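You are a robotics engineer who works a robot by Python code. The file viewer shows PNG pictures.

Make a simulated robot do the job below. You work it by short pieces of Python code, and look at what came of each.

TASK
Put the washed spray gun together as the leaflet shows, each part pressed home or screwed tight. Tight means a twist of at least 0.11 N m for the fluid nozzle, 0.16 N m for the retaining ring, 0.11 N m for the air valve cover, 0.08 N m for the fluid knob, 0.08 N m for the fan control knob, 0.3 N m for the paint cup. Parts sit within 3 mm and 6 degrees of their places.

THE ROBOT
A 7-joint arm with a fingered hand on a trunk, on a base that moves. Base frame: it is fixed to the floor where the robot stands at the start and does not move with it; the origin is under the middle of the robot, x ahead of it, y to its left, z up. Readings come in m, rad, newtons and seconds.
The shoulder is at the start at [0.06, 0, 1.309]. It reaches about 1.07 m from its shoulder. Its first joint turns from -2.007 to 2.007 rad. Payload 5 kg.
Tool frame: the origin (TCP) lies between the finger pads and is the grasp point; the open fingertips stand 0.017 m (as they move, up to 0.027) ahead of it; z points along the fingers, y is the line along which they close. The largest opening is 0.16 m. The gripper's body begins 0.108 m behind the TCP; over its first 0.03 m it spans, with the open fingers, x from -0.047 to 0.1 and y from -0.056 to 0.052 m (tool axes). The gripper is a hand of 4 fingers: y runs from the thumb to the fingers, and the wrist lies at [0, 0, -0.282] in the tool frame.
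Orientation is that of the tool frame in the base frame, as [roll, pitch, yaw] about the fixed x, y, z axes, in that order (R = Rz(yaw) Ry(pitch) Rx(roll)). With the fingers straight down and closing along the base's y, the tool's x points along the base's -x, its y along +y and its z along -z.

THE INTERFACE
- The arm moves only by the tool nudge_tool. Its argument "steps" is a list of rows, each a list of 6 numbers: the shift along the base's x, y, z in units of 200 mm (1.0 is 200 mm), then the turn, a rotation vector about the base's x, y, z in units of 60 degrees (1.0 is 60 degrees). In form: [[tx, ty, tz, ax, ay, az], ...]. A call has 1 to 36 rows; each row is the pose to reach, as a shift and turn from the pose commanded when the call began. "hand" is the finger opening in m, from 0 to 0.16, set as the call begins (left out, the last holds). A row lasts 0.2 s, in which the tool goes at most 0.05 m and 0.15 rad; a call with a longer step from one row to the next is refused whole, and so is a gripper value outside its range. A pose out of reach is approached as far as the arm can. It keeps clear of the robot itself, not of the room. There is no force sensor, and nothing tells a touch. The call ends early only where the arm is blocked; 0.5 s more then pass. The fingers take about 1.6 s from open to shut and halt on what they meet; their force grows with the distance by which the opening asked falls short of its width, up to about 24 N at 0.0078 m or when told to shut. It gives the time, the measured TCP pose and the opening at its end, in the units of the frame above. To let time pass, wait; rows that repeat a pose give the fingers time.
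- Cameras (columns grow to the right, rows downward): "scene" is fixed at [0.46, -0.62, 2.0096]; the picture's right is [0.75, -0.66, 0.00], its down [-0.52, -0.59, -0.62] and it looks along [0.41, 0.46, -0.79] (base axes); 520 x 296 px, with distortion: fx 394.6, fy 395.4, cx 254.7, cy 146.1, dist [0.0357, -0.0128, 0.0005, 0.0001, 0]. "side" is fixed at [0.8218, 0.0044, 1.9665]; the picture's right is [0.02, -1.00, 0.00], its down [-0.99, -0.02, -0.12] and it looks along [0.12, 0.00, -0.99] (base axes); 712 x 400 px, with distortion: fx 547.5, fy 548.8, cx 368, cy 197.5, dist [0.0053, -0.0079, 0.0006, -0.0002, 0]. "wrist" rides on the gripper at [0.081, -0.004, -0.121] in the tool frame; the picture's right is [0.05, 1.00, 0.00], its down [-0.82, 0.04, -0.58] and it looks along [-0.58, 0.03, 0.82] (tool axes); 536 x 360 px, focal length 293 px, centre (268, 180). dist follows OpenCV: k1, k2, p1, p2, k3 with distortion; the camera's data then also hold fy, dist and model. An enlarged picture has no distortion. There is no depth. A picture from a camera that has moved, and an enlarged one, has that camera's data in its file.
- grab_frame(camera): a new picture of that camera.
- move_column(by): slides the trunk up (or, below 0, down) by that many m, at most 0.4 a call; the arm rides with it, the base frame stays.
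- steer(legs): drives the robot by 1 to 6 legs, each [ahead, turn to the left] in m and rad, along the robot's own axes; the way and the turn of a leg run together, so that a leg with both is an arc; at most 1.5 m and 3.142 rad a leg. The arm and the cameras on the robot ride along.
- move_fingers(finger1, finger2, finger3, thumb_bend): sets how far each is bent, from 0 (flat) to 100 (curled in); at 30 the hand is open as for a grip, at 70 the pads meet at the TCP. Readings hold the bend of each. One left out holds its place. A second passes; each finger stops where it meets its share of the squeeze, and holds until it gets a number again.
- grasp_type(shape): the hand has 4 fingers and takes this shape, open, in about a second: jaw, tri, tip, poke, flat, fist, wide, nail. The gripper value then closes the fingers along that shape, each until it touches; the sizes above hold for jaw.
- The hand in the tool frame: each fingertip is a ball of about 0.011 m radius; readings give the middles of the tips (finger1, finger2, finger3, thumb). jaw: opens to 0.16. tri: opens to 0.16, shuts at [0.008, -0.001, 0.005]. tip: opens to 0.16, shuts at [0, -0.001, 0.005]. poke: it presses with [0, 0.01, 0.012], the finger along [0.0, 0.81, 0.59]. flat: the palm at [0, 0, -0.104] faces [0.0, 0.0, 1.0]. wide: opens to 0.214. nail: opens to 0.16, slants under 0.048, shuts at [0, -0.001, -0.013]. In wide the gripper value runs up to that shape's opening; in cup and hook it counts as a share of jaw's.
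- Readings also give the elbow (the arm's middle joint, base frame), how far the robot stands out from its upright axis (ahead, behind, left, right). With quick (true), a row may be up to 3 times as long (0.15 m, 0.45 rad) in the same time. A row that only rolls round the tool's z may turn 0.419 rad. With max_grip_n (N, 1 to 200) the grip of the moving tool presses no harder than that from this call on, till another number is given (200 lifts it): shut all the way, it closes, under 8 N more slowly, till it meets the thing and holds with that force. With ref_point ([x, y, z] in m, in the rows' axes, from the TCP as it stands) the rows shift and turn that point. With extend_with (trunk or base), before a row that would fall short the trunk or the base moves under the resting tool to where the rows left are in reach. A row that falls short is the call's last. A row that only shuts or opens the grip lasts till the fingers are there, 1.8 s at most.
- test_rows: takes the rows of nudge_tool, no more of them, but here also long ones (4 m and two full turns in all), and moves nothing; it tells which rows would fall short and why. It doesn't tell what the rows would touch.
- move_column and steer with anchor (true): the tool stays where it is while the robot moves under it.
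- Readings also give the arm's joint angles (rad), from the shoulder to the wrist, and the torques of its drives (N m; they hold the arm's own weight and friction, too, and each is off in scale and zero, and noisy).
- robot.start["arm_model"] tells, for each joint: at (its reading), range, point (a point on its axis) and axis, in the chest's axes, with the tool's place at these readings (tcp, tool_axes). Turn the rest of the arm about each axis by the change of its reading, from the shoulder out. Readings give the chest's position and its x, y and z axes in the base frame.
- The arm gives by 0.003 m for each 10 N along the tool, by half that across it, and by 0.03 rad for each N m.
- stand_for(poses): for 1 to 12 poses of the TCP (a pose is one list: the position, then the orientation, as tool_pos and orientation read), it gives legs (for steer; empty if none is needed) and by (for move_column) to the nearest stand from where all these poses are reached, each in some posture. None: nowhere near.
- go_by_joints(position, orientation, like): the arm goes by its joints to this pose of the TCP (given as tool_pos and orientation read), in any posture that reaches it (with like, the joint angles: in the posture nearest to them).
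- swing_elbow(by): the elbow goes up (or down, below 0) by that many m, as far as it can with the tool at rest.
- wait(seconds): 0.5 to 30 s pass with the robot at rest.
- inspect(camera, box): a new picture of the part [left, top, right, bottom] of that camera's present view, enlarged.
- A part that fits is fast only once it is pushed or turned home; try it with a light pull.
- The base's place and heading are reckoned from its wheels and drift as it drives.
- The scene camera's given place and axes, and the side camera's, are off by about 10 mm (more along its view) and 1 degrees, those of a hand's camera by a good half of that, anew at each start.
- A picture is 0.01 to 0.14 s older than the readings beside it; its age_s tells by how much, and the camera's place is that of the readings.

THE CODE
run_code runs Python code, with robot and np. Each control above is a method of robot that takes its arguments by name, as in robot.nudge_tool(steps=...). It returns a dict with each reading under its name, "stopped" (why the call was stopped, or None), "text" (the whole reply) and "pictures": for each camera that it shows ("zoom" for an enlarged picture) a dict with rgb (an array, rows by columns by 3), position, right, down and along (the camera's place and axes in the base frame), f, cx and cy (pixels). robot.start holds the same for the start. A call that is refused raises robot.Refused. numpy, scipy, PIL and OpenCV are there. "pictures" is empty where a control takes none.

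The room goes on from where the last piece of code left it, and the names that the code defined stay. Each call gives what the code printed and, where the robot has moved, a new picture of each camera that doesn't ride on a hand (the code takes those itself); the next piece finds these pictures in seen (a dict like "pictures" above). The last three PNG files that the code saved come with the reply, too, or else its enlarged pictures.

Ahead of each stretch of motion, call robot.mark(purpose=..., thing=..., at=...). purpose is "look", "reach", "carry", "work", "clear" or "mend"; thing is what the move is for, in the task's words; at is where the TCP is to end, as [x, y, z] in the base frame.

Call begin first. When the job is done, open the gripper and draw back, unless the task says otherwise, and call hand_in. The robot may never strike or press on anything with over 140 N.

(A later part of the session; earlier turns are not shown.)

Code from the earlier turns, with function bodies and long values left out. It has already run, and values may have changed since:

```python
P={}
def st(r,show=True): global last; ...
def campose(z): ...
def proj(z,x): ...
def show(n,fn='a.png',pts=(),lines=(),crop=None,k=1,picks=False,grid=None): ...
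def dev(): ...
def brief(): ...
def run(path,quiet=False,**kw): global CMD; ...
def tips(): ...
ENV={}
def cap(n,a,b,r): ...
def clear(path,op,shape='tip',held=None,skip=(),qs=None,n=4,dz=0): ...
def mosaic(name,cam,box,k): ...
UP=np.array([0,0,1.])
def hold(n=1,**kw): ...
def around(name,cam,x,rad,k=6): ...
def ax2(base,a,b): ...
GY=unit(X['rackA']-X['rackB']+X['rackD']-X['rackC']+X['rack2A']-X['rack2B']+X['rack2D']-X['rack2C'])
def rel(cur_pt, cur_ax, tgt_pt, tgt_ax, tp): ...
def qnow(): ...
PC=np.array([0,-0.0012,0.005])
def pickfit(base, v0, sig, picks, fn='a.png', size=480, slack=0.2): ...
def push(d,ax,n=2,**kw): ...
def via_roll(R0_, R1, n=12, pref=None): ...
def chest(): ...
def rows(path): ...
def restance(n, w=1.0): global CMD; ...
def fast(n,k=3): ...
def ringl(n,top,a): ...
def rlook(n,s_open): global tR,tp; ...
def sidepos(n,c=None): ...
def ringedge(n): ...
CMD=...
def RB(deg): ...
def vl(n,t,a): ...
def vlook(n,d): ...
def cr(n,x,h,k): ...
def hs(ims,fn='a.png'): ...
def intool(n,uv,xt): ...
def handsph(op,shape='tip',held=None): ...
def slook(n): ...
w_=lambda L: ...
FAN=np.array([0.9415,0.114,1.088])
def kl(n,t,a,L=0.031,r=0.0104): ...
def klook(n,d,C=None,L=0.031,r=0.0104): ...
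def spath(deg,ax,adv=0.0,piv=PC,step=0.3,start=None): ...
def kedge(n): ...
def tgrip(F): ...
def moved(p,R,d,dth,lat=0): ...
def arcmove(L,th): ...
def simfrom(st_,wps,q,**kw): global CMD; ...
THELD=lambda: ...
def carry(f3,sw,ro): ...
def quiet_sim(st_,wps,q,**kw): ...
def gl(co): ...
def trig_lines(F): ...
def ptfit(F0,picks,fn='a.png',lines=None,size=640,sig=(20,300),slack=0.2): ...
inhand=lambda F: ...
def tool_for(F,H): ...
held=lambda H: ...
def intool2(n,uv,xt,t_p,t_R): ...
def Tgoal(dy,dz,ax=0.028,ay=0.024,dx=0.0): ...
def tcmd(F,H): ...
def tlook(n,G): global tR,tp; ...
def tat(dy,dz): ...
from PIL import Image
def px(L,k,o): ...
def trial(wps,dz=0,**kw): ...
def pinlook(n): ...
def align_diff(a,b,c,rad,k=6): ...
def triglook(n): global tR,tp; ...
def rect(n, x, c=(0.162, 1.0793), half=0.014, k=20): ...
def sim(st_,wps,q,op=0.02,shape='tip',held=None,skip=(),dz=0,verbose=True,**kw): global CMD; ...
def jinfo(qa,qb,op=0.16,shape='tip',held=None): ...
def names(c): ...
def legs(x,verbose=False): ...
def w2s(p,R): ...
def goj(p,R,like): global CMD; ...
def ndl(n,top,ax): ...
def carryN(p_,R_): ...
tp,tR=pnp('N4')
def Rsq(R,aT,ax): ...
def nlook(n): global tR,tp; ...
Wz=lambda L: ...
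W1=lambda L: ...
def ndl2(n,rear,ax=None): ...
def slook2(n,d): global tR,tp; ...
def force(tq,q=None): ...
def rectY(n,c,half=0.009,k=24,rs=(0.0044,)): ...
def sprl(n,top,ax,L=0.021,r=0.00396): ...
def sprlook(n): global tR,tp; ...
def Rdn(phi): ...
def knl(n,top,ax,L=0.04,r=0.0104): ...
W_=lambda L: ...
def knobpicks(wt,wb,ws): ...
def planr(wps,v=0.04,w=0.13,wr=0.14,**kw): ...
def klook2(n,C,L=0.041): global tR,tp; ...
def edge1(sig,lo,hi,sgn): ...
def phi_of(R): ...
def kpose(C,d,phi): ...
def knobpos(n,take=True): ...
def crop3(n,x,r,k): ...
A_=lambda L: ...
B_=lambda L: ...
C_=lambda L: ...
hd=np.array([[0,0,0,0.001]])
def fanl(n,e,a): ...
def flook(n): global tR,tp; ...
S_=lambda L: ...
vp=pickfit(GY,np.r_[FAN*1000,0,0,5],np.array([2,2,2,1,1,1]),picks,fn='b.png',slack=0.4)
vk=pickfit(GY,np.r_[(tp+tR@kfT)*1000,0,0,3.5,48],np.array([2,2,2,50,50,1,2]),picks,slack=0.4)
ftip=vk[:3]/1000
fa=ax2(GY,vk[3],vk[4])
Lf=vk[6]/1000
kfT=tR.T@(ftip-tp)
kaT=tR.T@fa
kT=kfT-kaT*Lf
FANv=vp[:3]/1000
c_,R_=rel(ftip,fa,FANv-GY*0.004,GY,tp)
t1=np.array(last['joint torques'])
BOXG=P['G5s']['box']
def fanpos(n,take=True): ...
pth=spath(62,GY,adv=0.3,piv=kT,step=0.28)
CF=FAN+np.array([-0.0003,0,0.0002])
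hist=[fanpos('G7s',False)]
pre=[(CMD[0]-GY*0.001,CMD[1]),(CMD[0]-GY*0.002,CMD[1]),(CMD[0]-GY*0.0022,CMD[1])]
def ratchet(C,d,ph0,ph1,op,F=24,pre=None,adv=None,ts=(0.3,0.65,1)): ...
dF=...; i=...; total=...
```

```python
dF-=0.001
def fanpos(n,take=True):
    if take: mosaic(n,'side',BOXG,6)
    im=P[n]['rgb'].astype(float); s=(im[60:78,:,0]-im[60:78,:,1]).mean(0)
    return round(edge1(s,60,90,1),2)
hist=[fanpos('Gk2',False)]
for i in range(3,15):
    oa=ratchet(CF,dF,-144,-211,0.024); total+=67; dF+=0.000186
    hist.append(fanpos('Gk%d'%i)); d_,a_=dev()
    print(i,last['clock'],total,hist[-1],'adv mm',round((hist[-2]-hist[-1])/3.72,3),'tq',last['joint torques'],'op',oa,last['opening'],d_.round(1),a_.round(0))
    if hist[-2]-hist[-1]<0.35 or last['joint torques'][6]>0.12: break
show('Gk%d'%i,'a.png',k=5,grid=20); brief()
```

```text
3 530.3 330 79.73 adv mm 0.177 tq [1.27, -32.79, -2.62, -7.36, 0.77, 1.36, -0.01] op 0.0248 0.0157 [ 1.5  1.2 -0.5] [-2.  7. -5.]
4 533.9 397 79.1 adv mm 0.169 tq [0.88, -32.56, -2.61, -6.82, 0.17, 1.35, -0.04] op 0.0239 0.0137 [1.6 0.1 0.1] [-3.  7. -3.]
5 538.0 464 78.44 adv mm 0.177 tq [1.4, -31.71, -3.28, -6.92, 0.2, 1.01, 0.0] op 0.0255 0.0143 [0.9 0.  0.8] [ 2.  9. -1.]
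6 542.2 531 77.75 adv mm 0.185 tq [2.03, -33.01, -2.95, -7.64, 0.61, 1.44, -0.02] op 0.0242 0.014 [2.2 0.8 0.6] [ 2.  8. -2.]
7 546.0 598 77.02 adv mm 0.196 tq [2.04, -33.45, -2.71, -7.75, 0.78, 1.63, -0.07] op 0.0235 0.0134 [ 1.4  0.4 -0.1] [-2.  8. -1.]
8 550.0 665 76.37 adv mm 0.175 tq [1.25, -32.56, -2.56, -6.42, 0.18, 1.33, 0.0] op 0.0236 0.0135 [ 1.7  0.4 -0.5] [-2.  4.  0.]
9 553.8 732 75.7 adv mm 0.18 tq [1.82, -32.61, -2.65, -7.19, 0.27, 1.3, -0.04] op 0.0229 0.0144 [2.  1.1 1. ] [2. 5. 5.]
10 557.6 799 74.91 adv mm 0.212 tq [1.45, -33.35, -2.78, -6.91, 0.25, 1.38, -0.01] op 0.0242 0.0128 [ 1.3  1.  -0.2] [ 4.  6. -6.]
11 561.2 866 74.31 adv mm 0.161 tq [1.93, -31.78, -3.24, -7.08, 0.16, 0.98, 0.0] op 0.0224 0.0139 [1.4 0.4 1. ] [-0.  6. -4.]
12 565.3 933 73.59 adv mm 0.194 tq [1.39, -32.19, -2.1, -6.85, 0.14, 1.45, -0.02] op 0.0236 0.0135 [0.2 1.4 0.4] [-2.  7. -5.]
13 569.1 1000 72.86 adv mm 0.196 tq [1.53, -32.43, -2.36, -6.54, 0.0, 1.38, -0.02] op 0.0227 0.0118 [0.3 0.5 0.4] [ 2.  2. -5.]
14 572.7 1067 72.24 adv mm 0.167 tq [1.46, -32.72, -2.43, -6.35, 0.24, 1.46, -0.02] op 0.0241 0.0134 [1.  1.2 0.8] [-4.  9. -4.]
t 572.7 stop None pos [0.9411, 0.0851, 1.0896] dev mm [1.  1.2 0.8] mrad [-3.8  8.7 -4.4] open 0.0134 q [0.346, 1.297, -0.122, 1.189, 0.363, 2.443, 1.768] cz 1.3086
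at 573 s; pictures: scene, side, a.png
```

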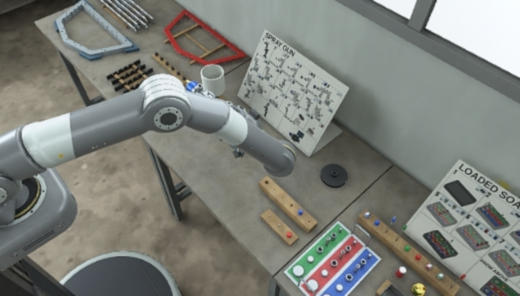

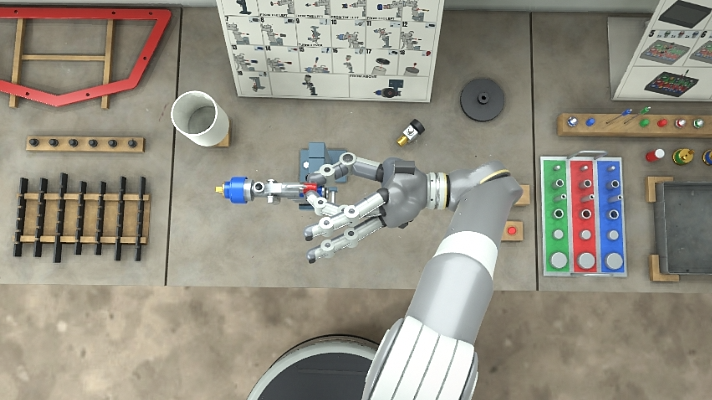

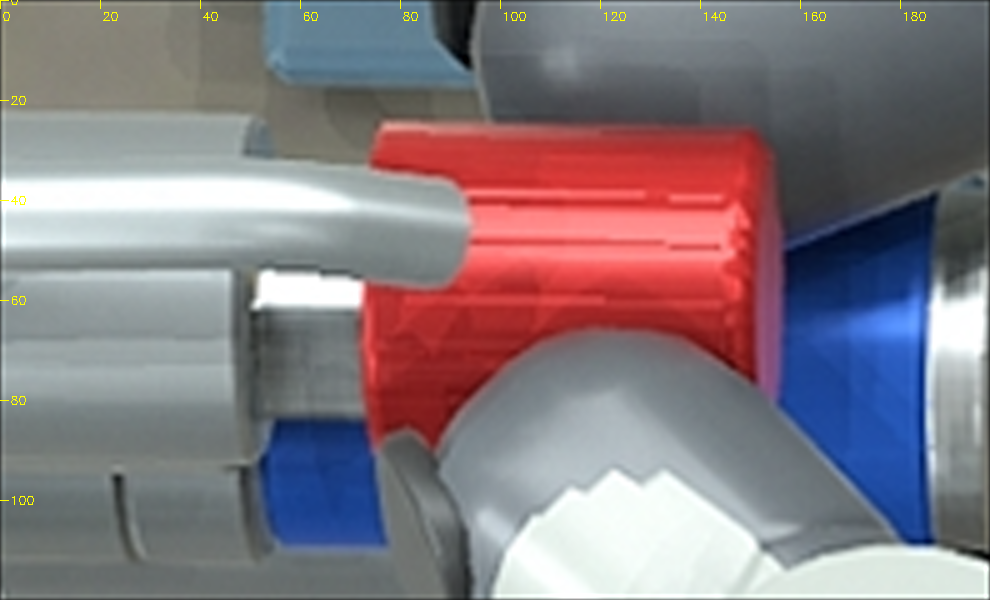

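```python
oa=ratchet(CF,dF,-148,-196,0.024,adv=0.00005); d_,a_=dev()
print(fanpos('Gk15'),last['joint torques'],d_.round(1),a_.round(0)); tips()
hs([show('Gk14',None,k=4,grid=20),show('Gk15',None,k=4,grid=20)],'a.png')
```

```text
71.84 [1.79, -32.65, -1.67, -7.35, 0.52, 1.56, 0.18] [1.5 0.9 0.7] [ 4. -1.  1.]
tips [[0.03, 0.1073, -0.001], [0.0002, 0.0152, 0.0054], [-0.0298, 0.1067, -0.0014], [0.0004, -0.0201, 0.0041]] bend [16.0, 68.0, 16.0, 66.0] open 0.0136
at 577 s; pictures: scene, side, a.png
```

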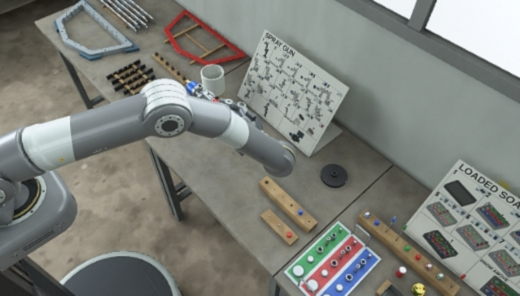

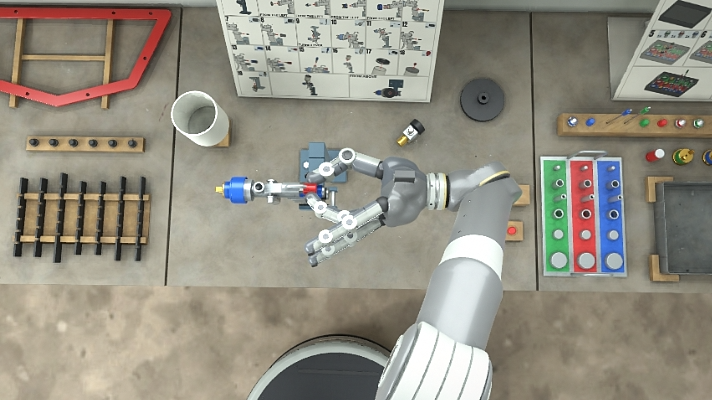

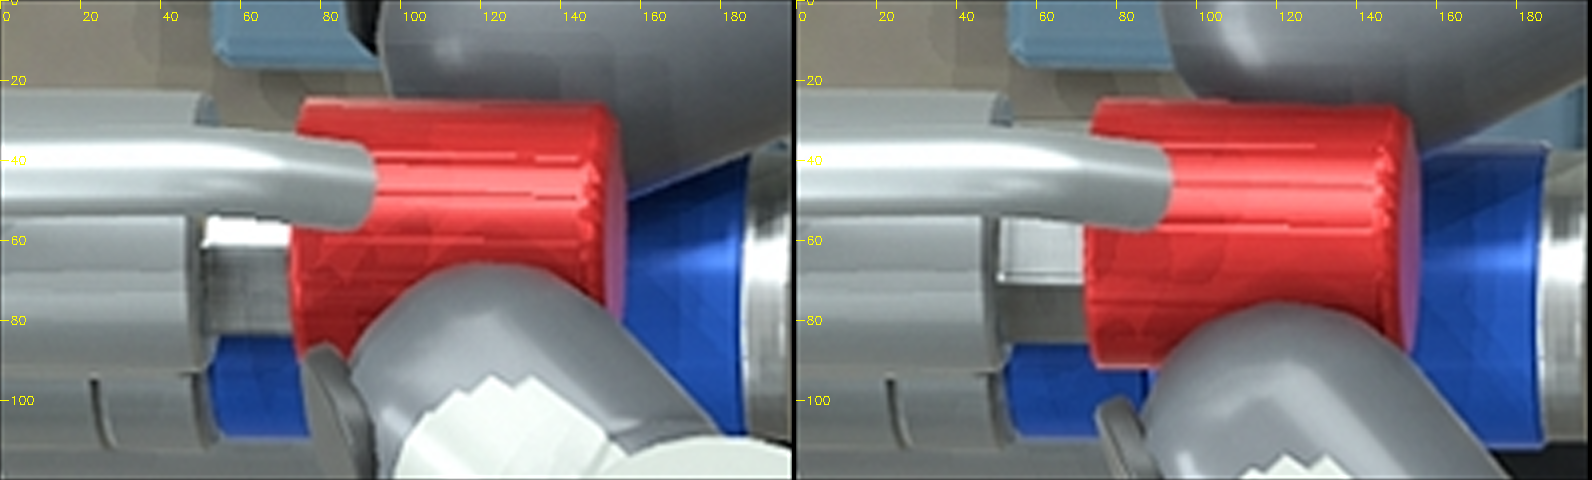

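```python
robot.mark(purpose='clear',thing='fan control knob',at=[0.94,0.04,1.088])
hold(1,hand=0.024); print(fanpos('Gk16'),last['joint torques'])
cap('fan_in',FAN-GY*0.0185,FAN,0.0092)
CP=np.array([0.9414,0.177,1.103])
around('cp_s','side',CP-UP*0.01,(0.022,0.02)); around('cp_c','scene',CP-UP*0.012,(0.025,0.03))
def cropat(n,x,r,k,lines=()):
    uv=proj(n,x); r=np.broadcast_to(r,2); o=np.floor(uv-r); print(n,'origin',o)
    return show(n,None,crop=(o[0],o[1],o[0]+2*r[0],o[1]+2*r[1]),k=k,lines=lines,grid=20)
hs([show('cp_s',None,k=5,grid=10),show('cp_c',None,k=6,grid=10)],'a.png')
hs([cropat('Pn13',CP-UP*0.015,(130,90),3.2),cropat('Tr4',CP-UP*0.015,(130,90),3.2)],'b.png')
hs([cropat('N9',CP-UP*0.012,(70,80),5),cropat('N6',CP-UP*0.012,(60,60),5),cropat('S8',CP-UP*0.012,(70,80),4)],'c.png')
```

```text
t 577.9 stop None pos [0.9402, 0.0841, 1.0878] dev mm [ 0.2  0.2 -0.7] mrad [ 1.  -0.4 -2.8] open 0.0227 q [0.394, 1.299, -0.042, 1.185, 0.354, 2.37, 1.56] cz 1.3086
71.85 [0.54, -33.2, -1.13, -7.36, 1.03, 1.61, 0.0]
Pn13 origin [698. 210.]
Tr4 origin [926. 278.]
N9 origin [741. 113.]
N6 origin [778.  69.]
S8 origin [711.  85.]
at 578 s; pictures: scene, side, a.png, b.png, c.png
```

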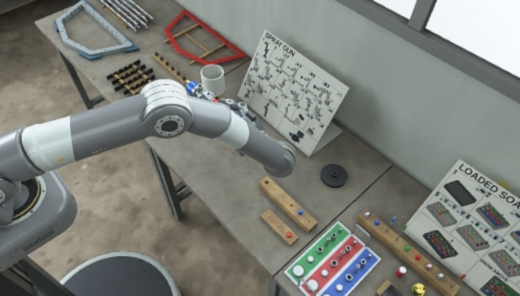

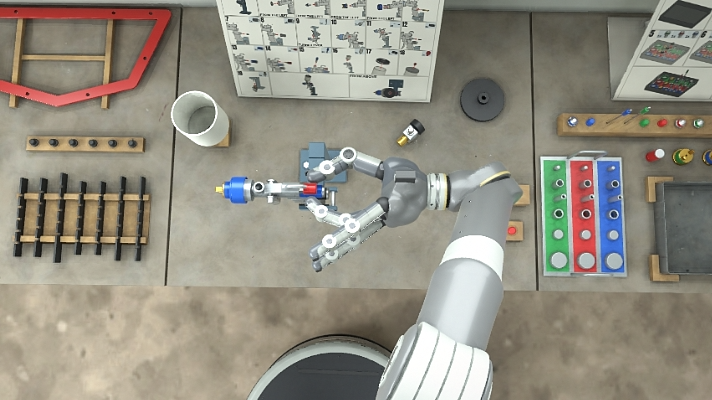

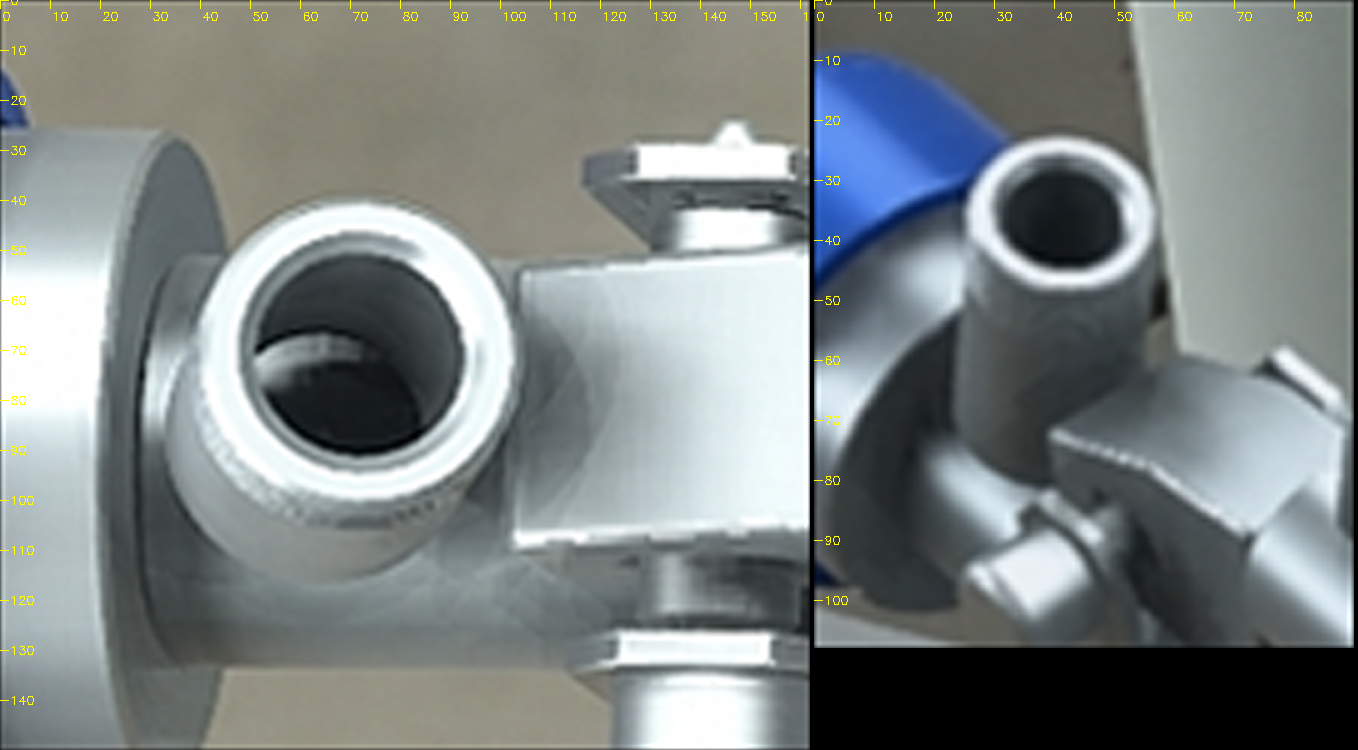

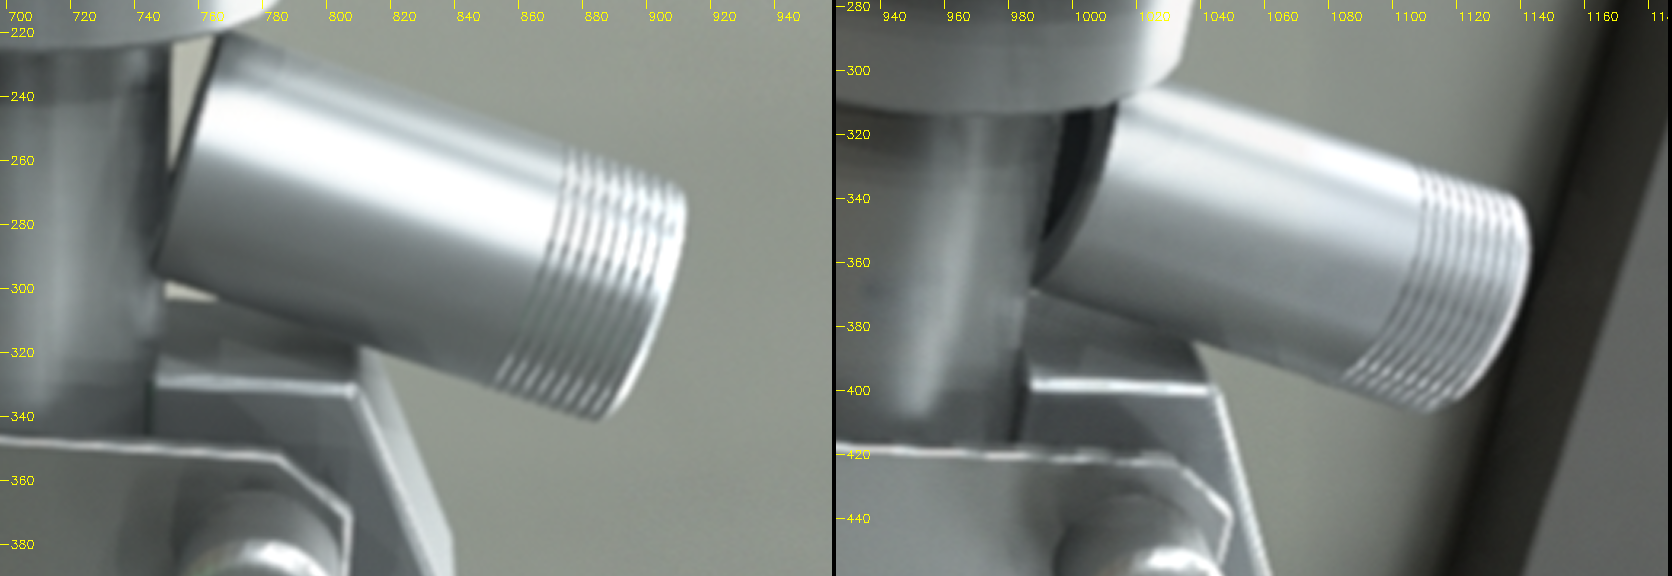

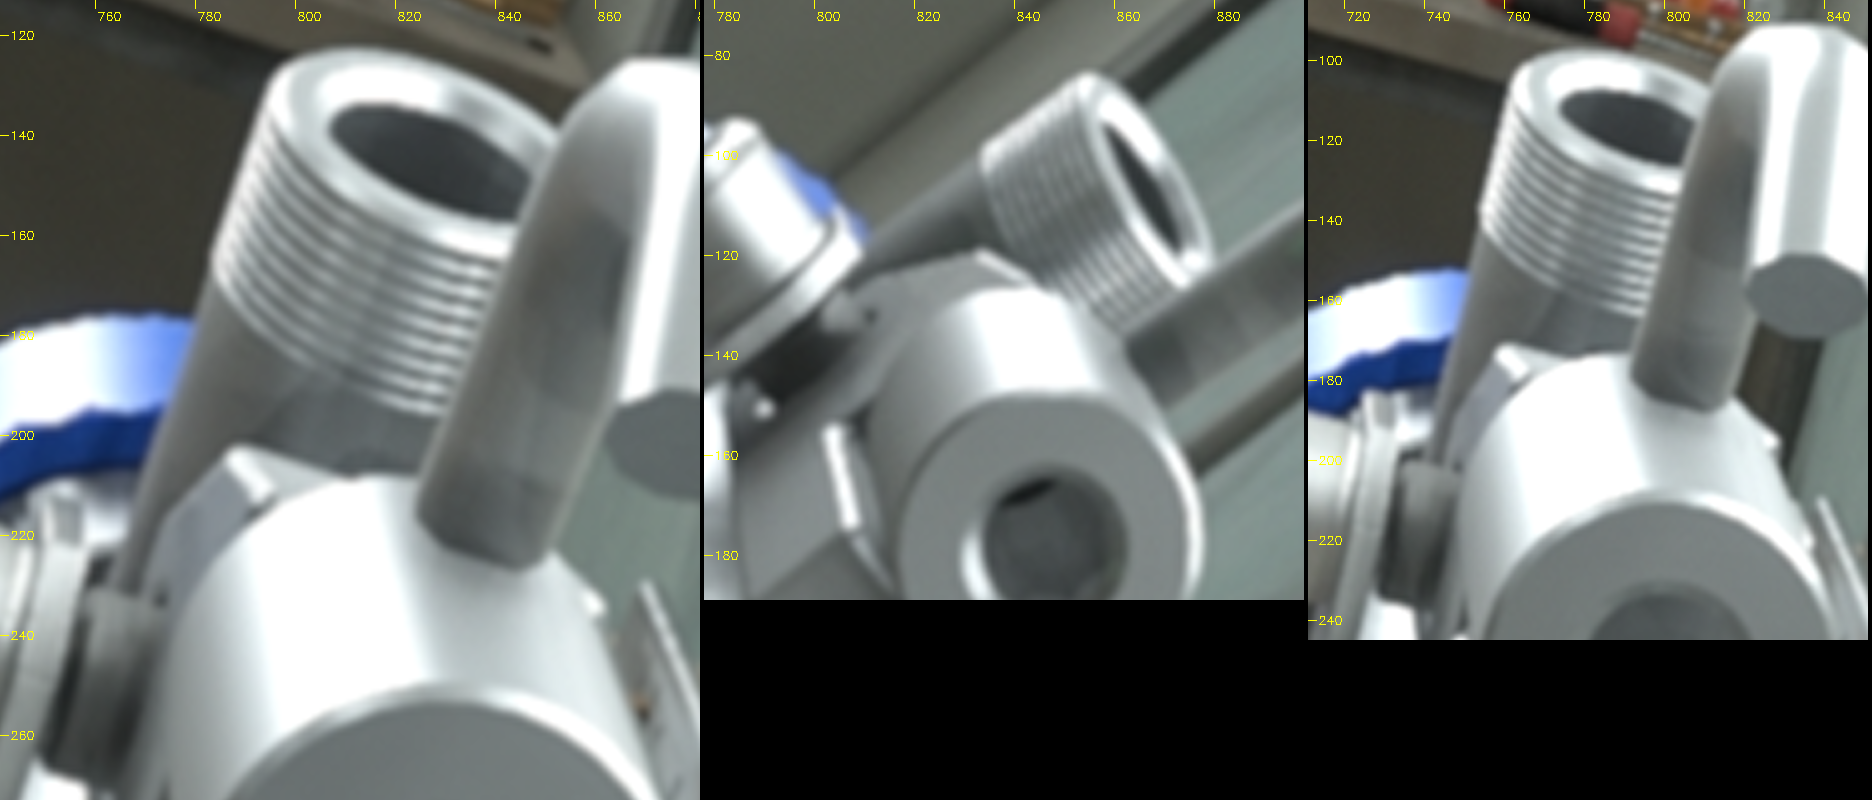

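```python
A_=lambda L:px(L,3.2,(698,210)); B_=lambda L:px([(u-836,v) for u,v in L],3.2,(926,278)); N9_=lambda L:px(L,5,(741,113)); C_=lambda L:px([(u-814,v) for u,v in L],6,(0,0)); S_=lambda L:px(L,5,(0,0))
picks={'Pn13':(1,[(lambda v:('s',10,30,v[5]),A_([(250,35),(400,88),(560,145),(165,280),(330,335),(490,385)])),(lambda v:('a',0.5,v[5]-0.3,'near'),A_([(686,225),(655,320),(615,400)]))]),
       'Tr4':(1,[(lambda v:('s',10,30,v[5]),B_([(1180,92),(1400,160),(1050,293),(1200,340),(1335,382)])),(lambda v:('a',0.5,v[5]-0.3,'near'),B_([(1531,245),(1510,335)]))]),
       'N9':(1,[(lambda v:('s',10,30,v[5]),N9_([(205,300),(115,550)])),(lambda v:('a',0.8,v[6]),N9_([(329,130),(380,103),(440,203),(480,135)]))]),
       'cp_s':(1,[(lambda v:('a',0.8,v[6]),S_([(257,355),(465,355),(360,251),(362,455)])),(lambda v:('a',0.5,v[5]-0.1),S_([(519,355),(360,197),(198,352)])),(lambda v:('a',32.5,v[5],'near'),S_([(168,430),(235,550),(325,582)]))]),
       'cp_c':(1,[(lambda v:('a',0.8,v[6]),C_([(1003,215),(1121,218),(1062,168),(1062,268)])),(lambda v:('s',10,30,v[5]),C_([(962,300),(953,410),(1152,300),(1143,365)]))])}
v=pickfit(UP,np.r_[CP*1000,0,-200,8.5,5.5],np.array([3,3,3,100,200,1,1]),picks,size=330,slack=0.3)
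CP=v[:3]/1000; CAX=ax2(UP,v[3],v[4]); print(CP,CAX,np.degrees(np.arccos(CAX[2])))
```

```text
fit [ 941.41  176.83 1103.76    3.11 -262.33    8.24    5.32] sd [0.16 0.13 0.13 5.66 4.46 0.05 0.09] slack [-0.05 -0.07  0.32  0.11  0.06  0.2  -0.1   0.19 -0.17  0.04] 
 res [ 0.6  0.1 -0.6  0.1 -0.4  0.1 -1.3  0.6  1.3 -1.9 -0.4  0.4  0.4  0.5 -0.8 -1.6 -1.1  0.1 -0.  -2.1 -1.7 -1.6  0.3  0.7  0.3  0.9  0.7  0.5  1.3  0.4 -0.3
  0.5  0.1 -0.4  0.   0.   0.2  0.3 -0.6 -0.1]
[0.9414 0.1768 1.1038] [ 0.003  -0.2537  0.9673] 14.69994642948262
at 578 s; pictures: a.png
```

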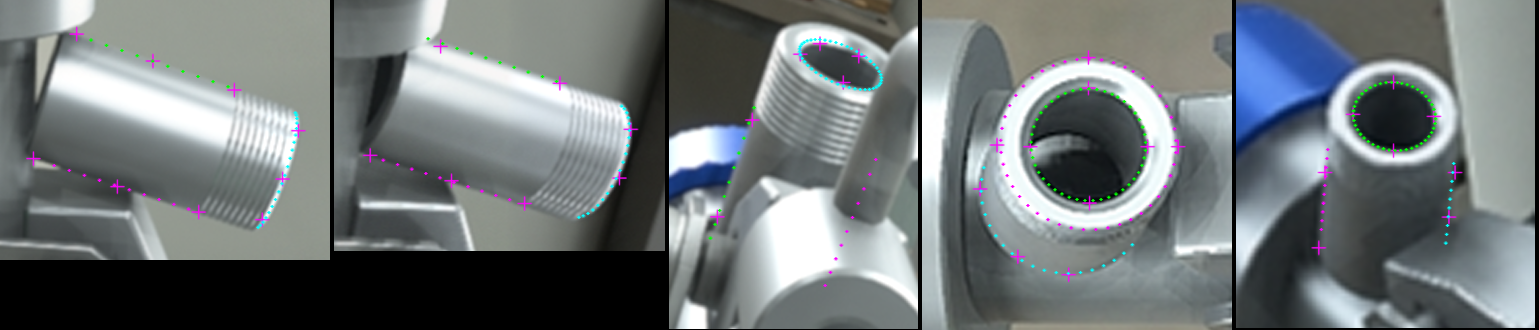

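```python
import inspect
print(list(ENV.keys())); print(list(P.keys())[:60])
around('fl_s','side',[0.974,-0.275,0.845],[0.05,0.05]); show('fl_s','a.png',k=2.4,grid=20)
around('fl_c','scene',[0.974,-0.275,0.845],[0.05,0.05]); show('fl_c','b.png',k=3.5,grid=20)
```

```text
['table', 'post', 'beam', 'clamp', 'clampbolt', 'plate', 'handle', 'handle2', 'inlet', 'barrel', 'head', 'fanb', 'hook', 'cupport', 'lowb', 'rack', 'rack2', 'filter', 'vent', 'lid', 'reg', 'cup', 'tray', 'bench2', 'leaflet', 'wall', 'nozzle_in', 'aircap_in', 'ring_in', 'cover_in', 'trig_in', 'trig_in2', 'pin_in', 'fluid_in', 'fan_in']
['S1', 'S2', 'S3', 'S4', 'S5', 'C1', 'C2', 'C3', 'S6', 'C4', 'S7', 'W0', 'W1', 'M1', 'tmp', 'C5', 'S8', 'C6', 'M2', 'SA', 'C7', 'C8', 'M3', 'M4', 'M5', 'M6', 'M7', 'M8', 'N1', 'C9', 'M9', 'M10', 'M11', 'M12', 'N2', 'N3', 'N4', 'A1', 'A1z', 'A1s', 'A1c', 'SB', 'CB', 'CC', 'SC', 'A2', 'A2z', 'A2s', 'A2c', 'A3', 'A3z', 'A3s', 'A4s', 'A5s', 'A6s', 'B1', 'B1z', 'B2', 'B2z', 'B3z']
at 578 s; pictures: a.png, b.png
```

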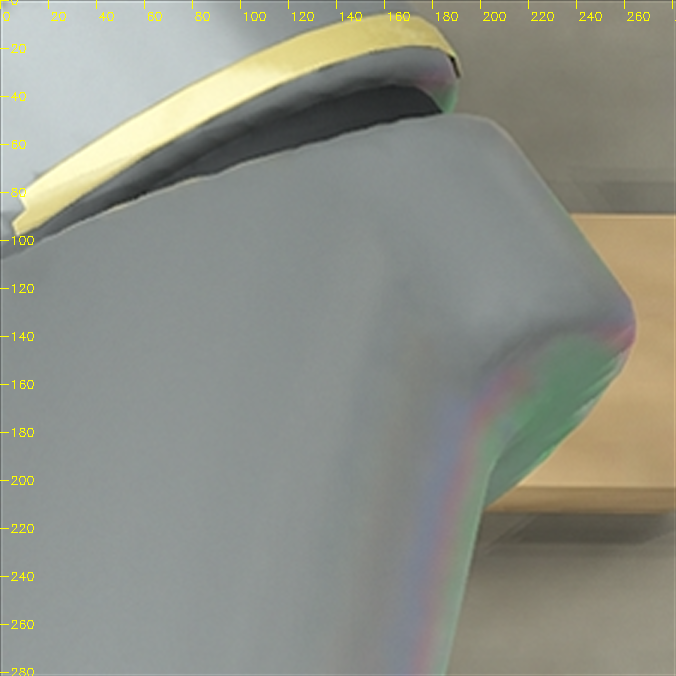

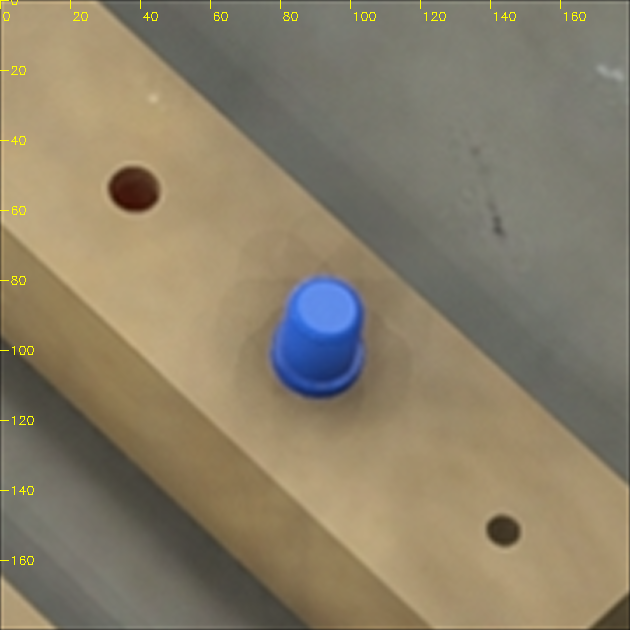

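```python
print(ENV['leaflet'])
def views_of(x,minres=0):
    o=[]
    for n,z in P.items():
        try:
            uv=proj(n,np.array(x)); H,Wd=z['rgb'].shape[:2]; p,R=campose(z); c=(np.array(x)-p)@R
            if c[2]>0 and 0<uv[0]<Wd*z['s'] and 0<uv[1]<H*z['s']: o.append((n,z['cam'],round(z['f']/c[2]/1000,1)))
        except Exception as e: pass
    return sorted(o,key=lambda a:-a[2])
print(views_of([1.25,-0.05,0.80])[:20])
print(views_of([0.974,-0.275,0.845])[:20])
print(views_of([1.098,-0.083,0.85])[:20])
print(views_of([1.184,-0.243,0.82])[:20])
print(views_of([1.10,0.3355,0.9])[:20])
Image.fromarray(seen['scene']['rgb']).resize((1040,592)).save('a.png'); Image.fromarray(seen['side']['rgb']).resize((1424,800)).save('b.png')
```

```text
('o', array([1.181, 0.294, 0.8  ]), array([[ 0.5015,  0.    ,  0.8651],
       [ 0.    , -1.    ,  0.    ],
       [ 0.8651,  0.    , -0.5015]]), array([0.3042, 0.4244, 0.02  ]))
[('F2', 'wrist', np.float64(2.9)), ('SB', 'side', np.float64(2.7)), ('lf', 'side', np.float64(2.7)), ('leaf_s', 'side', np.float64(2.7)), ('F1', 'wrist', np.float64(2.7)), ('F4', 'wrist', np.float64(2.7)), ('N2', 'wrist', np.float64(2.4)), ('N4', 'wrist', np.float64(2.2)), ('D1', 'wrist', np.float64(2.2)), ('Tr1t', 'wrist', np.float64(2.2)), ('Tr2t', 'wrist', np.float64(2.2)), ('Tr3t', 'wrist', np.float64(2.2)), ('S1', 'wrist', np.float64(2.1)), ('S4', 'wrist', np.float64(2.1)), ('Pn13z', 'wrist', np.float64(2.1)), ('N1', 'wrist', np.float64(2.0)), ('Tr4t', 'wrist', np.float64(2.0)), ('R10', 'wrist', np.float64(1.9)), ('N5', 'wrist', np.float64(1.8)), ('M1', 'wrist', np.float64(1.7))]
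[('Pn2', 'wrist', np.float64(7.1)), ('Pn3', 'wrist', np.float64(7.1)), ('P4', 'wrist', np.float64(6.1)), ('P3', 'wrist', np.float64(6.0)), ('Pn1', 'wrist', np.float64(5.9)), ('G2', 'wrist', np.float64(5.9)), ('P2', 'wrist', np.float64(5.3)), ('P6', 'wrist', np.float64(5.3)), ('Pn4', 'wrist', np.float64(5.2)), ('G1', 'wrist', np.float64(5.1)), ('K2', 'wrist', np.float64(5.1)), ('G3', 'wrist', np.float64(5.0)), ('S2', 'wrist', np.float64(4.6)), ('K1', 'wrist', np.float64(4.6)), ('P1', 'wrist', np.float64(4.3)), ('P1b', 'wrist', np.float64(4.3)), ('S1', 'wrist', np.float64(4.1)), ('S4', 'wrist', np.float64(4.1)), ('N2', 'wrist', np.float64(3.5)), ('V2', 'wrist', np.float64(3.5))]
[('K2', 'wrist', np.float64(9.3)), ('K1', 'wrist', np.float64(7.7)), ('B2', 'wrist', np.float64(4.7)), ('F2', 'wrist', np.float64(4.7)), ('B1', 'wrist', np.float64(4.2)), ('F1', 'wrist', np.float64(4.2)), ('F4', 'wrist', np.float64(4.2)), ('B4', 'wrist', np.float64(4.0)), ('G1', 'wrist', np.float64(3.9)), ('G3', 'wrist', np.float64(3.9)), ('N2', 'wrist', np.float64(3.5)), ('S1', 'wrist', np.float64(3.1)), ('D1', 'wrist', np.float64(3.1)), ('P1', 'wrist', np.float64(3.1)), ('P1b', 'wrist', np.float64(3.1)), ('S4', 'wrist', np.float64(3.0)), ('N4', 'wrist', np.float64(3.0)), ('R5z', 'wrist', np.float64(3.0)), ('SB', 'side', np.float64(2.9)), ('N1', 'wrist', np.float64(2.7))]
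[('K2', 'wrist', np.float64(3.9)), ('V2', 'wrist', np.float64(3.7)), ('K1', 'wrist', np.float64(3.6)), ('V1', 'wrist', np.float64(3.3)), ('V4', 'wrist', np.float64(3.2)), ('P3', 'wrist', np.float64(3.2)), ('F2', 'wrist', np.float64(3.1)), ('P2', 'wrist', np.float64(3.0)), ('P6', 'wrist', np.float64(3.0)), ('F1', 'wrist', np.float64(2.9)), ('F4', 'wrist', np.float64(2.9)), ('SB', 'side', np.float64(2.8)), ('S1', 'wrist', np.float64(2.5)), ('S4', 'wrist', np.float64(2.5)), ('P1', 'wrist', np.float64(2.5)), ('P1b', 'wrist', np.float64(2.5)), ('N2', 'wrist', np.float64(2.4)), ('N4', 'wrist', np.float64(2.1)), ('M1', 'wrist', np.float64(2.0)), ('N1', 'wrist', np.float64(2.0))]
[('V8z', 'wrist', np.float64(3.7)), ('V10z', 'wrist', np.float64(3.7)), ('V11z', 'wrist', np.float64(3.7)), ('V11w', 'wrist', np.float64(3.7)), ('V9z', 'wrist', np.float64(3.6)), ('V12z', 'wrist', np.float64(3.6)), ('K10z', 'wrist', np.float64(3.6)), ('K11a', 'wrist', np.float64(3.6)), ('K12b', 'wrist', np.float64(3.6)), ('K13', 'wrist', np.float64(3.6)), ('V6z', 'wrist', np.float64(3.5)), ('V7z', 'wrist', np.float64(3.5)), ('K4z', 'wrist', np.float64(3.5)), ('V5z', 'wrist', np.float64(3.3)), ('N8z', 'wrist', np.float64(3.2)), ('N7z', 'wrist', np.float64(3.1)), ('SA', 'side', np.float64(3.0)), ('SC', 'side', np.float64(3.0)), ('N6z', 'wrist', np.float64(3.0)), ('T5', 'wrist', np.float64(2.4))]
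at 578 s; pictures: a.png, b.png
```

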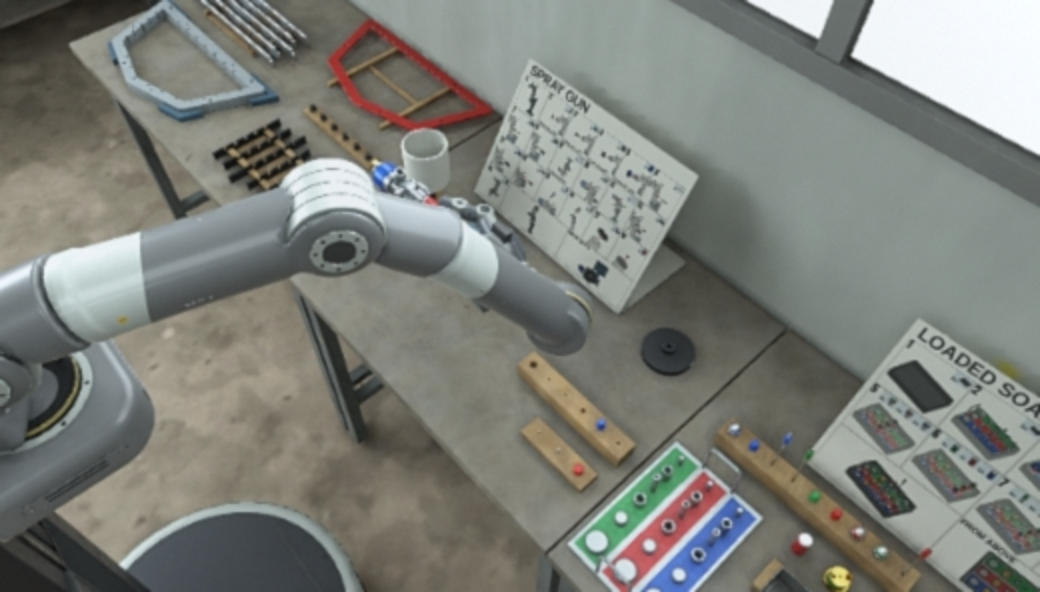

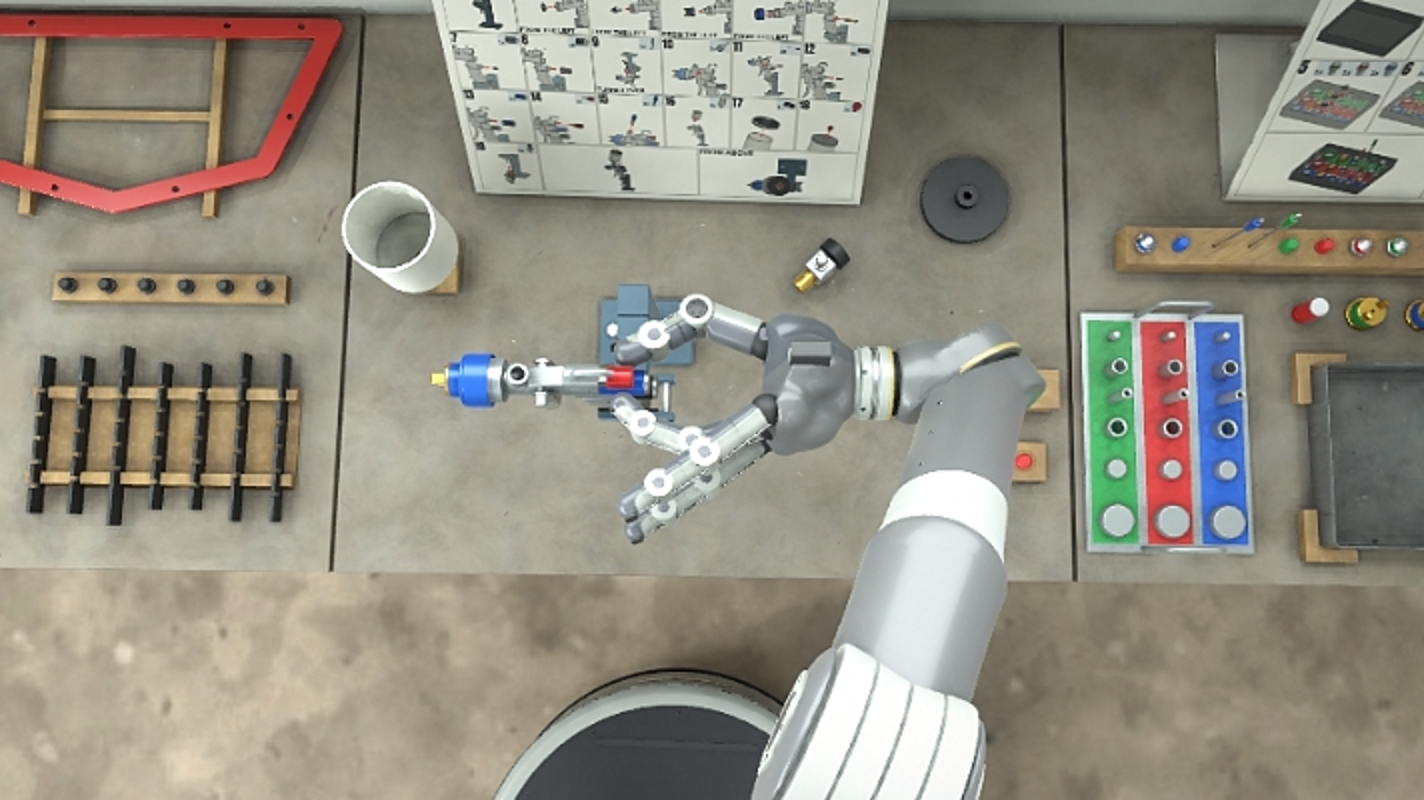

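```python
mosaic('lf15','side',[290,44,440,104],6); show('lf15','a.png',k=2.2*P['lf15']['s']**-1 if False else 2.2)
print(P['lf15']['rgb'].shape,P['lf15']['s'])
mosaic('lf19','side',[230,66,330,104],6); show('lf19','b.png',k=2.5)
ims=[cropat(n,np.array([0.974,-0.275,0.842]),90,2.5) for n in ['Pn2','P4','G2','K2']]
hs(ims,'c.png')
```

```text
(360, 900, 3) 1
Pn2 origin [700. 207.]
P4 origin [121. 625.]
G2 origin [815. 180.]
K2 origin [ 43. 658.]
at 578 s; pictures: a.png, b.png, c.png
```

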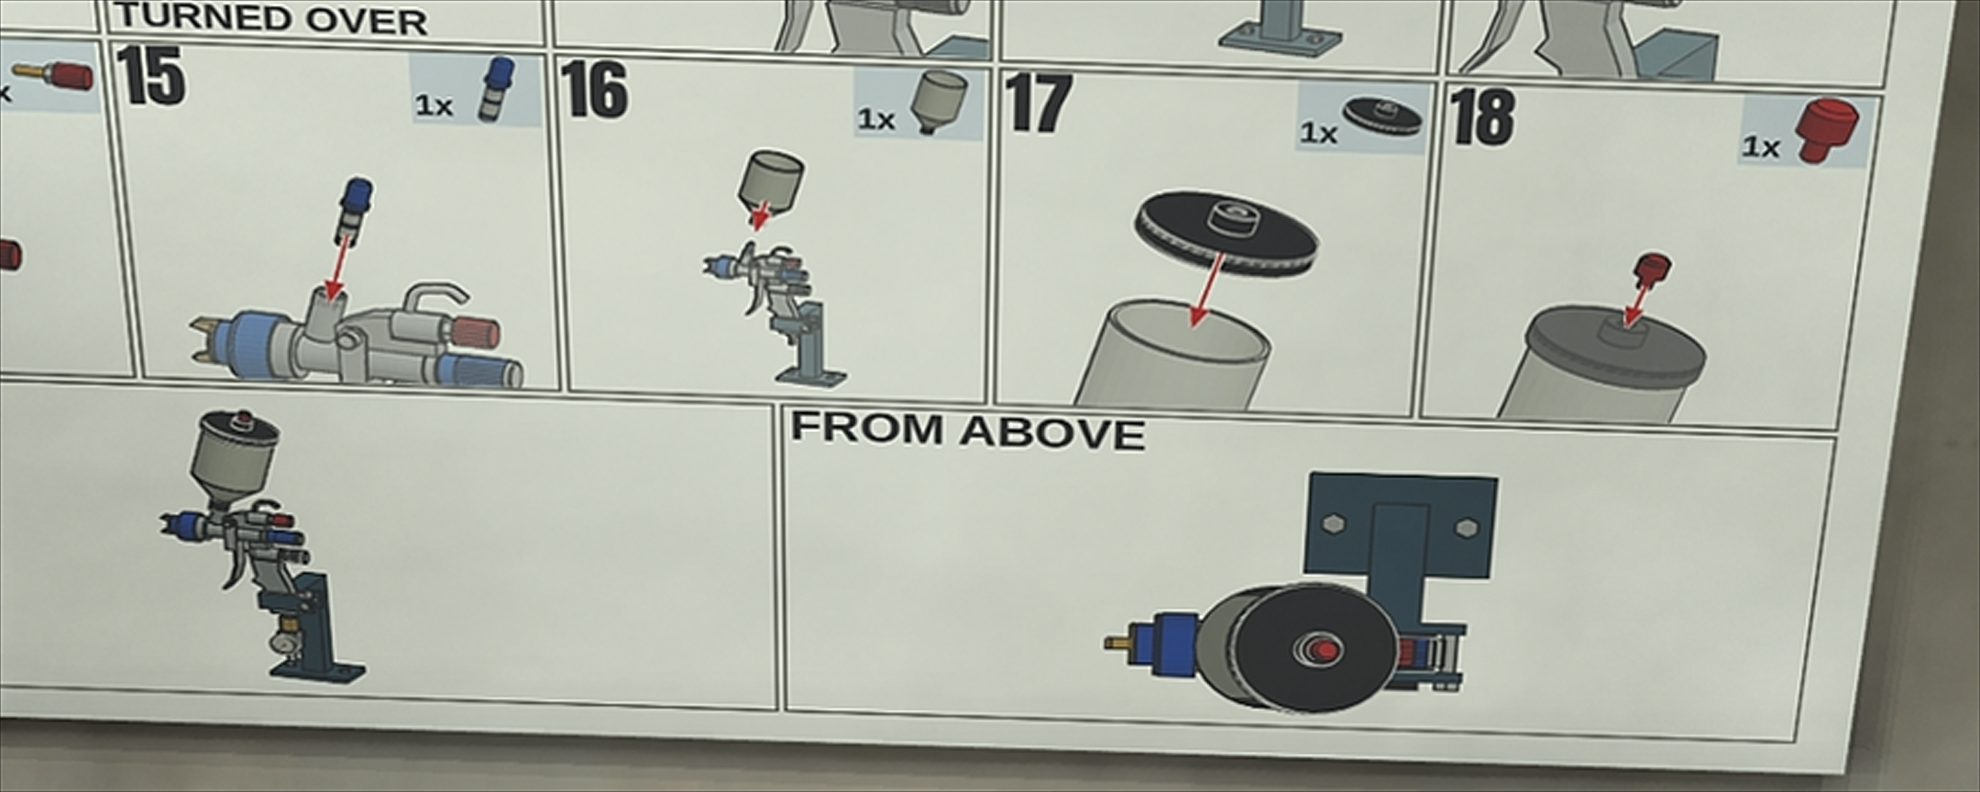

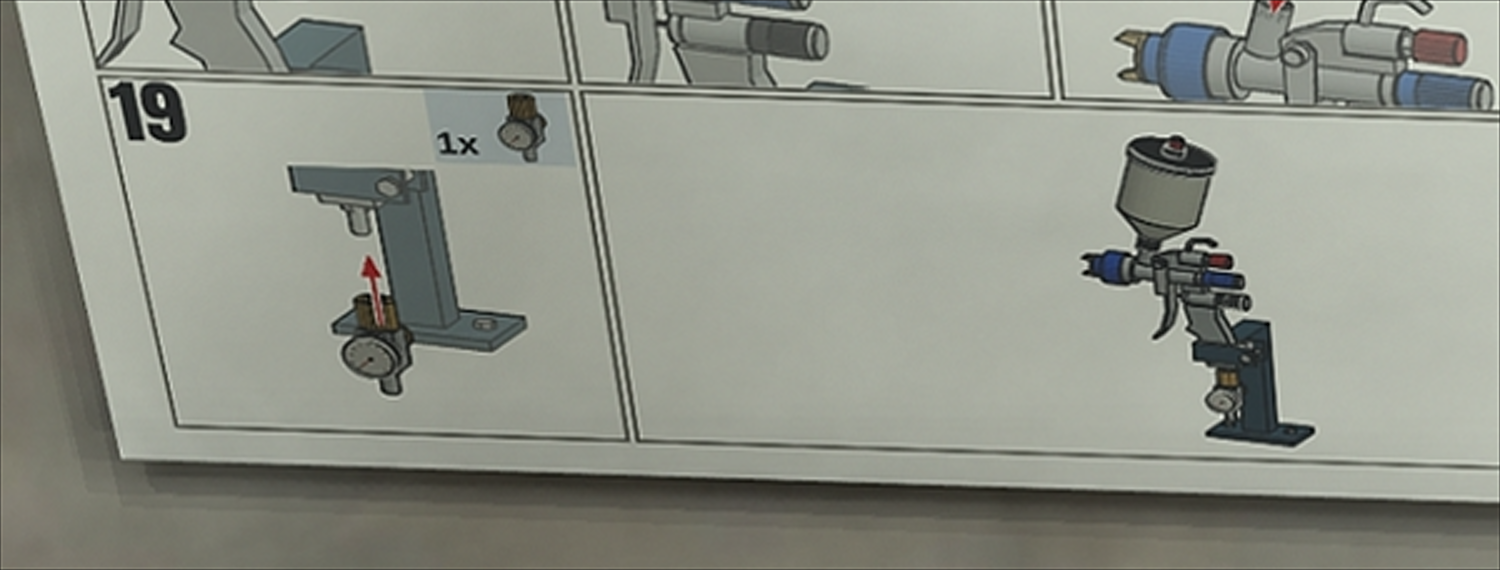

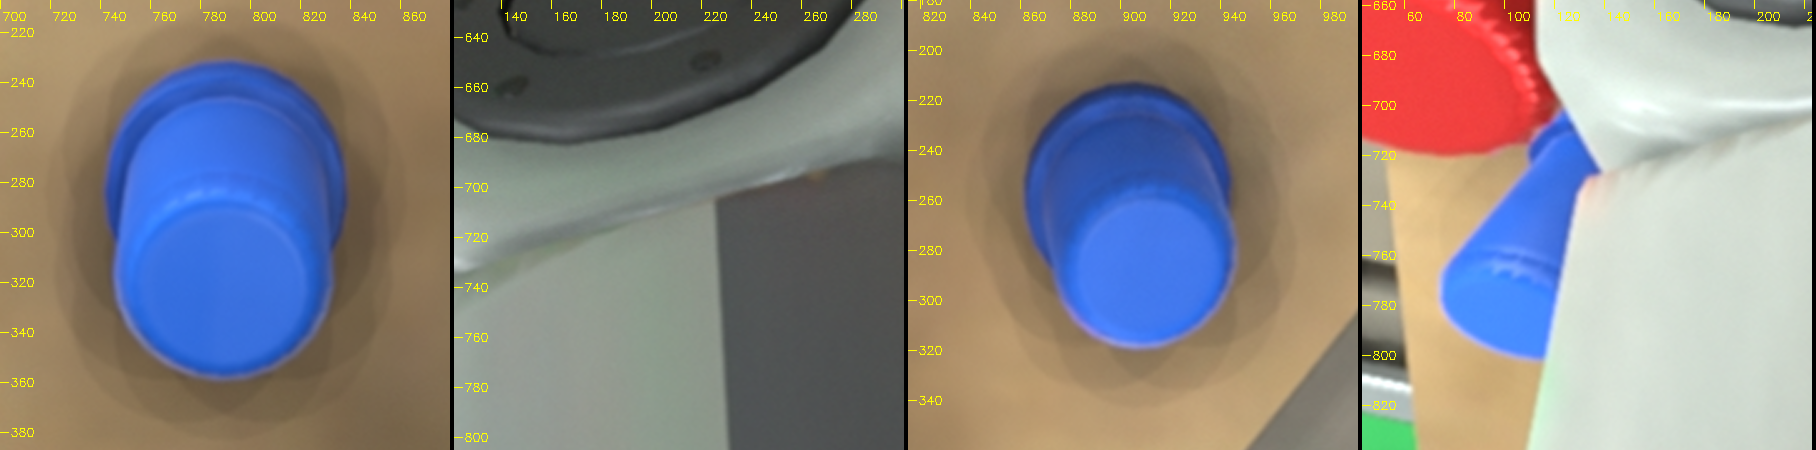

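```python
o1=(700,207); o2=(815,180)
pk={'Pn2':(1,[(lambda v:('a',0,v[5]),px([(138,288),(306,288),(222,200)],2.5,o1)),(lambda v:('a',1.2,v[6]),px([(113,285),(332,285),(222,380),(145,350),(300,350)],2.5,o1)),(lambda v:('a',v[8],v[7]),px([(105,190),(347,190),(225,61),(140,98),(312,98)],2.5,o1))]),
    'G2':(1,[(lambda v:('a',0,v[5]),px([(164,268),(307,268),(235,198)],2.5,o2)),(lambda v:('a',1.2,v[6]),px([(329,255),(232,349),(168,322),(300,320)],2.5,o2)),(lambda v:('a',v[8],v[7]),px([(116,195),(323,180),(225,83),(148,115),(295,112)],2.5,o2))]),
    'fl_c':(3.5,[(lambda v:('a',1.2,v[6]),[(325,276),(288,305),(363,305)]),(lambda v:('a',v[8],v[7]),[(271,355),(365,355),(318,398)])])}
v=pickfit(UP,[974,-275,852,0,0,5,6.3,7.5,17],[5,5,3,2,2,2,2,2,3],pk,'a.png')
FIL=v[:3]/1000
print(ENV['filter'],ENV['rack'])
for ph in(-150,-165,-180,-200):
  R=Rdn(ph); p=FIL.copy(); p[2]=0.8345+0.0165; p=p-R@PC
  f_,roll=via_roll(CMD[1],R); print(ph,np.degrees(roll).round())
  sim(CMD,[(CMD[0]-GY*0.04,f_(0.02,0)),([0.96,-0.16,1.0],f_(0.7)),(p+UP*0.065,R),(p+UP*0.028,R),(p,R)],qnow(),op=0.03,skip=('fan_in','fluid_in','fanb','filter'))
```

```text
fit [ 973.99 -275.13  850.43    0.26    1.32    4.61    6.07    7.32   15.59] sd [0.07 0.07 0.24 1.84 2.03 0.05 0.06 0.05 0.3 ] slack [-0.04  0.02 -0.04 -0.01  0.    0.01] 
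 res [-0.  -0.4  0.6 -0.1 -0.3  0.3  0.6  0.1 -0.3 -0.   0.3 -0.6 -0.   1.7 -0.9 -0.5 -0.3  0.1 -0.3 -0.1 -0.7  0.8  0.1 -0.   0.4  0.3 -0.1 -0.3 -0.   0.2  0.2]
('v', array([ 0.9728, -0.275 ]), 0.008, np.float64(0.6999774180346218), np.float64(0.8499612066289406)) ('b', array([ 0.9515, -0.339 ,  0.7975]), array([ 0.9935, -0.096 ,  0.832 ]))
-150 -46.0
18 ik 0.0 m [1.5  1.3  2.09 0.84 2.55 0.46 1.44] qend [ 0.31  1.41 -0.46  0.88  0.26  1.12  1.55] [('tray', 'f1', 16, -14), ('rack', 'f2', 17, 8), ('hook', 'f2', 0, 25)]
-165 -31.0
17 ik 0.0 m [1.51 1.28 2.   0.84 2.5  0.47 1.24] qend [ 0.27  1.43 -0.56  0.88  0.37  1.15  1.76] [('rack', 'f2', 16, 8), ('tray', 'f1', 15, 12), ('hook', 'f2', 0, 25)]
-180 -16.0
16 ik 0.0 m [1.51 1.25 1.9  0.84 2.4  0.47 1.02] qend [ 0.23  1.45 -0.65  0.88  0.47  1.19  1.98] [('rack', 'f2', 15, 8), ('hook', 'f2', 0, 26), ('barrel', 'thumb', 0, 30)]
-200 4.0
16 ik 0.0 m [1.51 1.22 1.78 0.84 2.27 0.47 0.73] qend [ 0.19  1.49 -0.78  0.88  0.59  1.24  2.27] [('rack', 'f2', 15, 8), ('hook', 'f2', 0, 26), ('barrel', 'thumb', 0, 30)]
at 578 s; pictures: a.png
```

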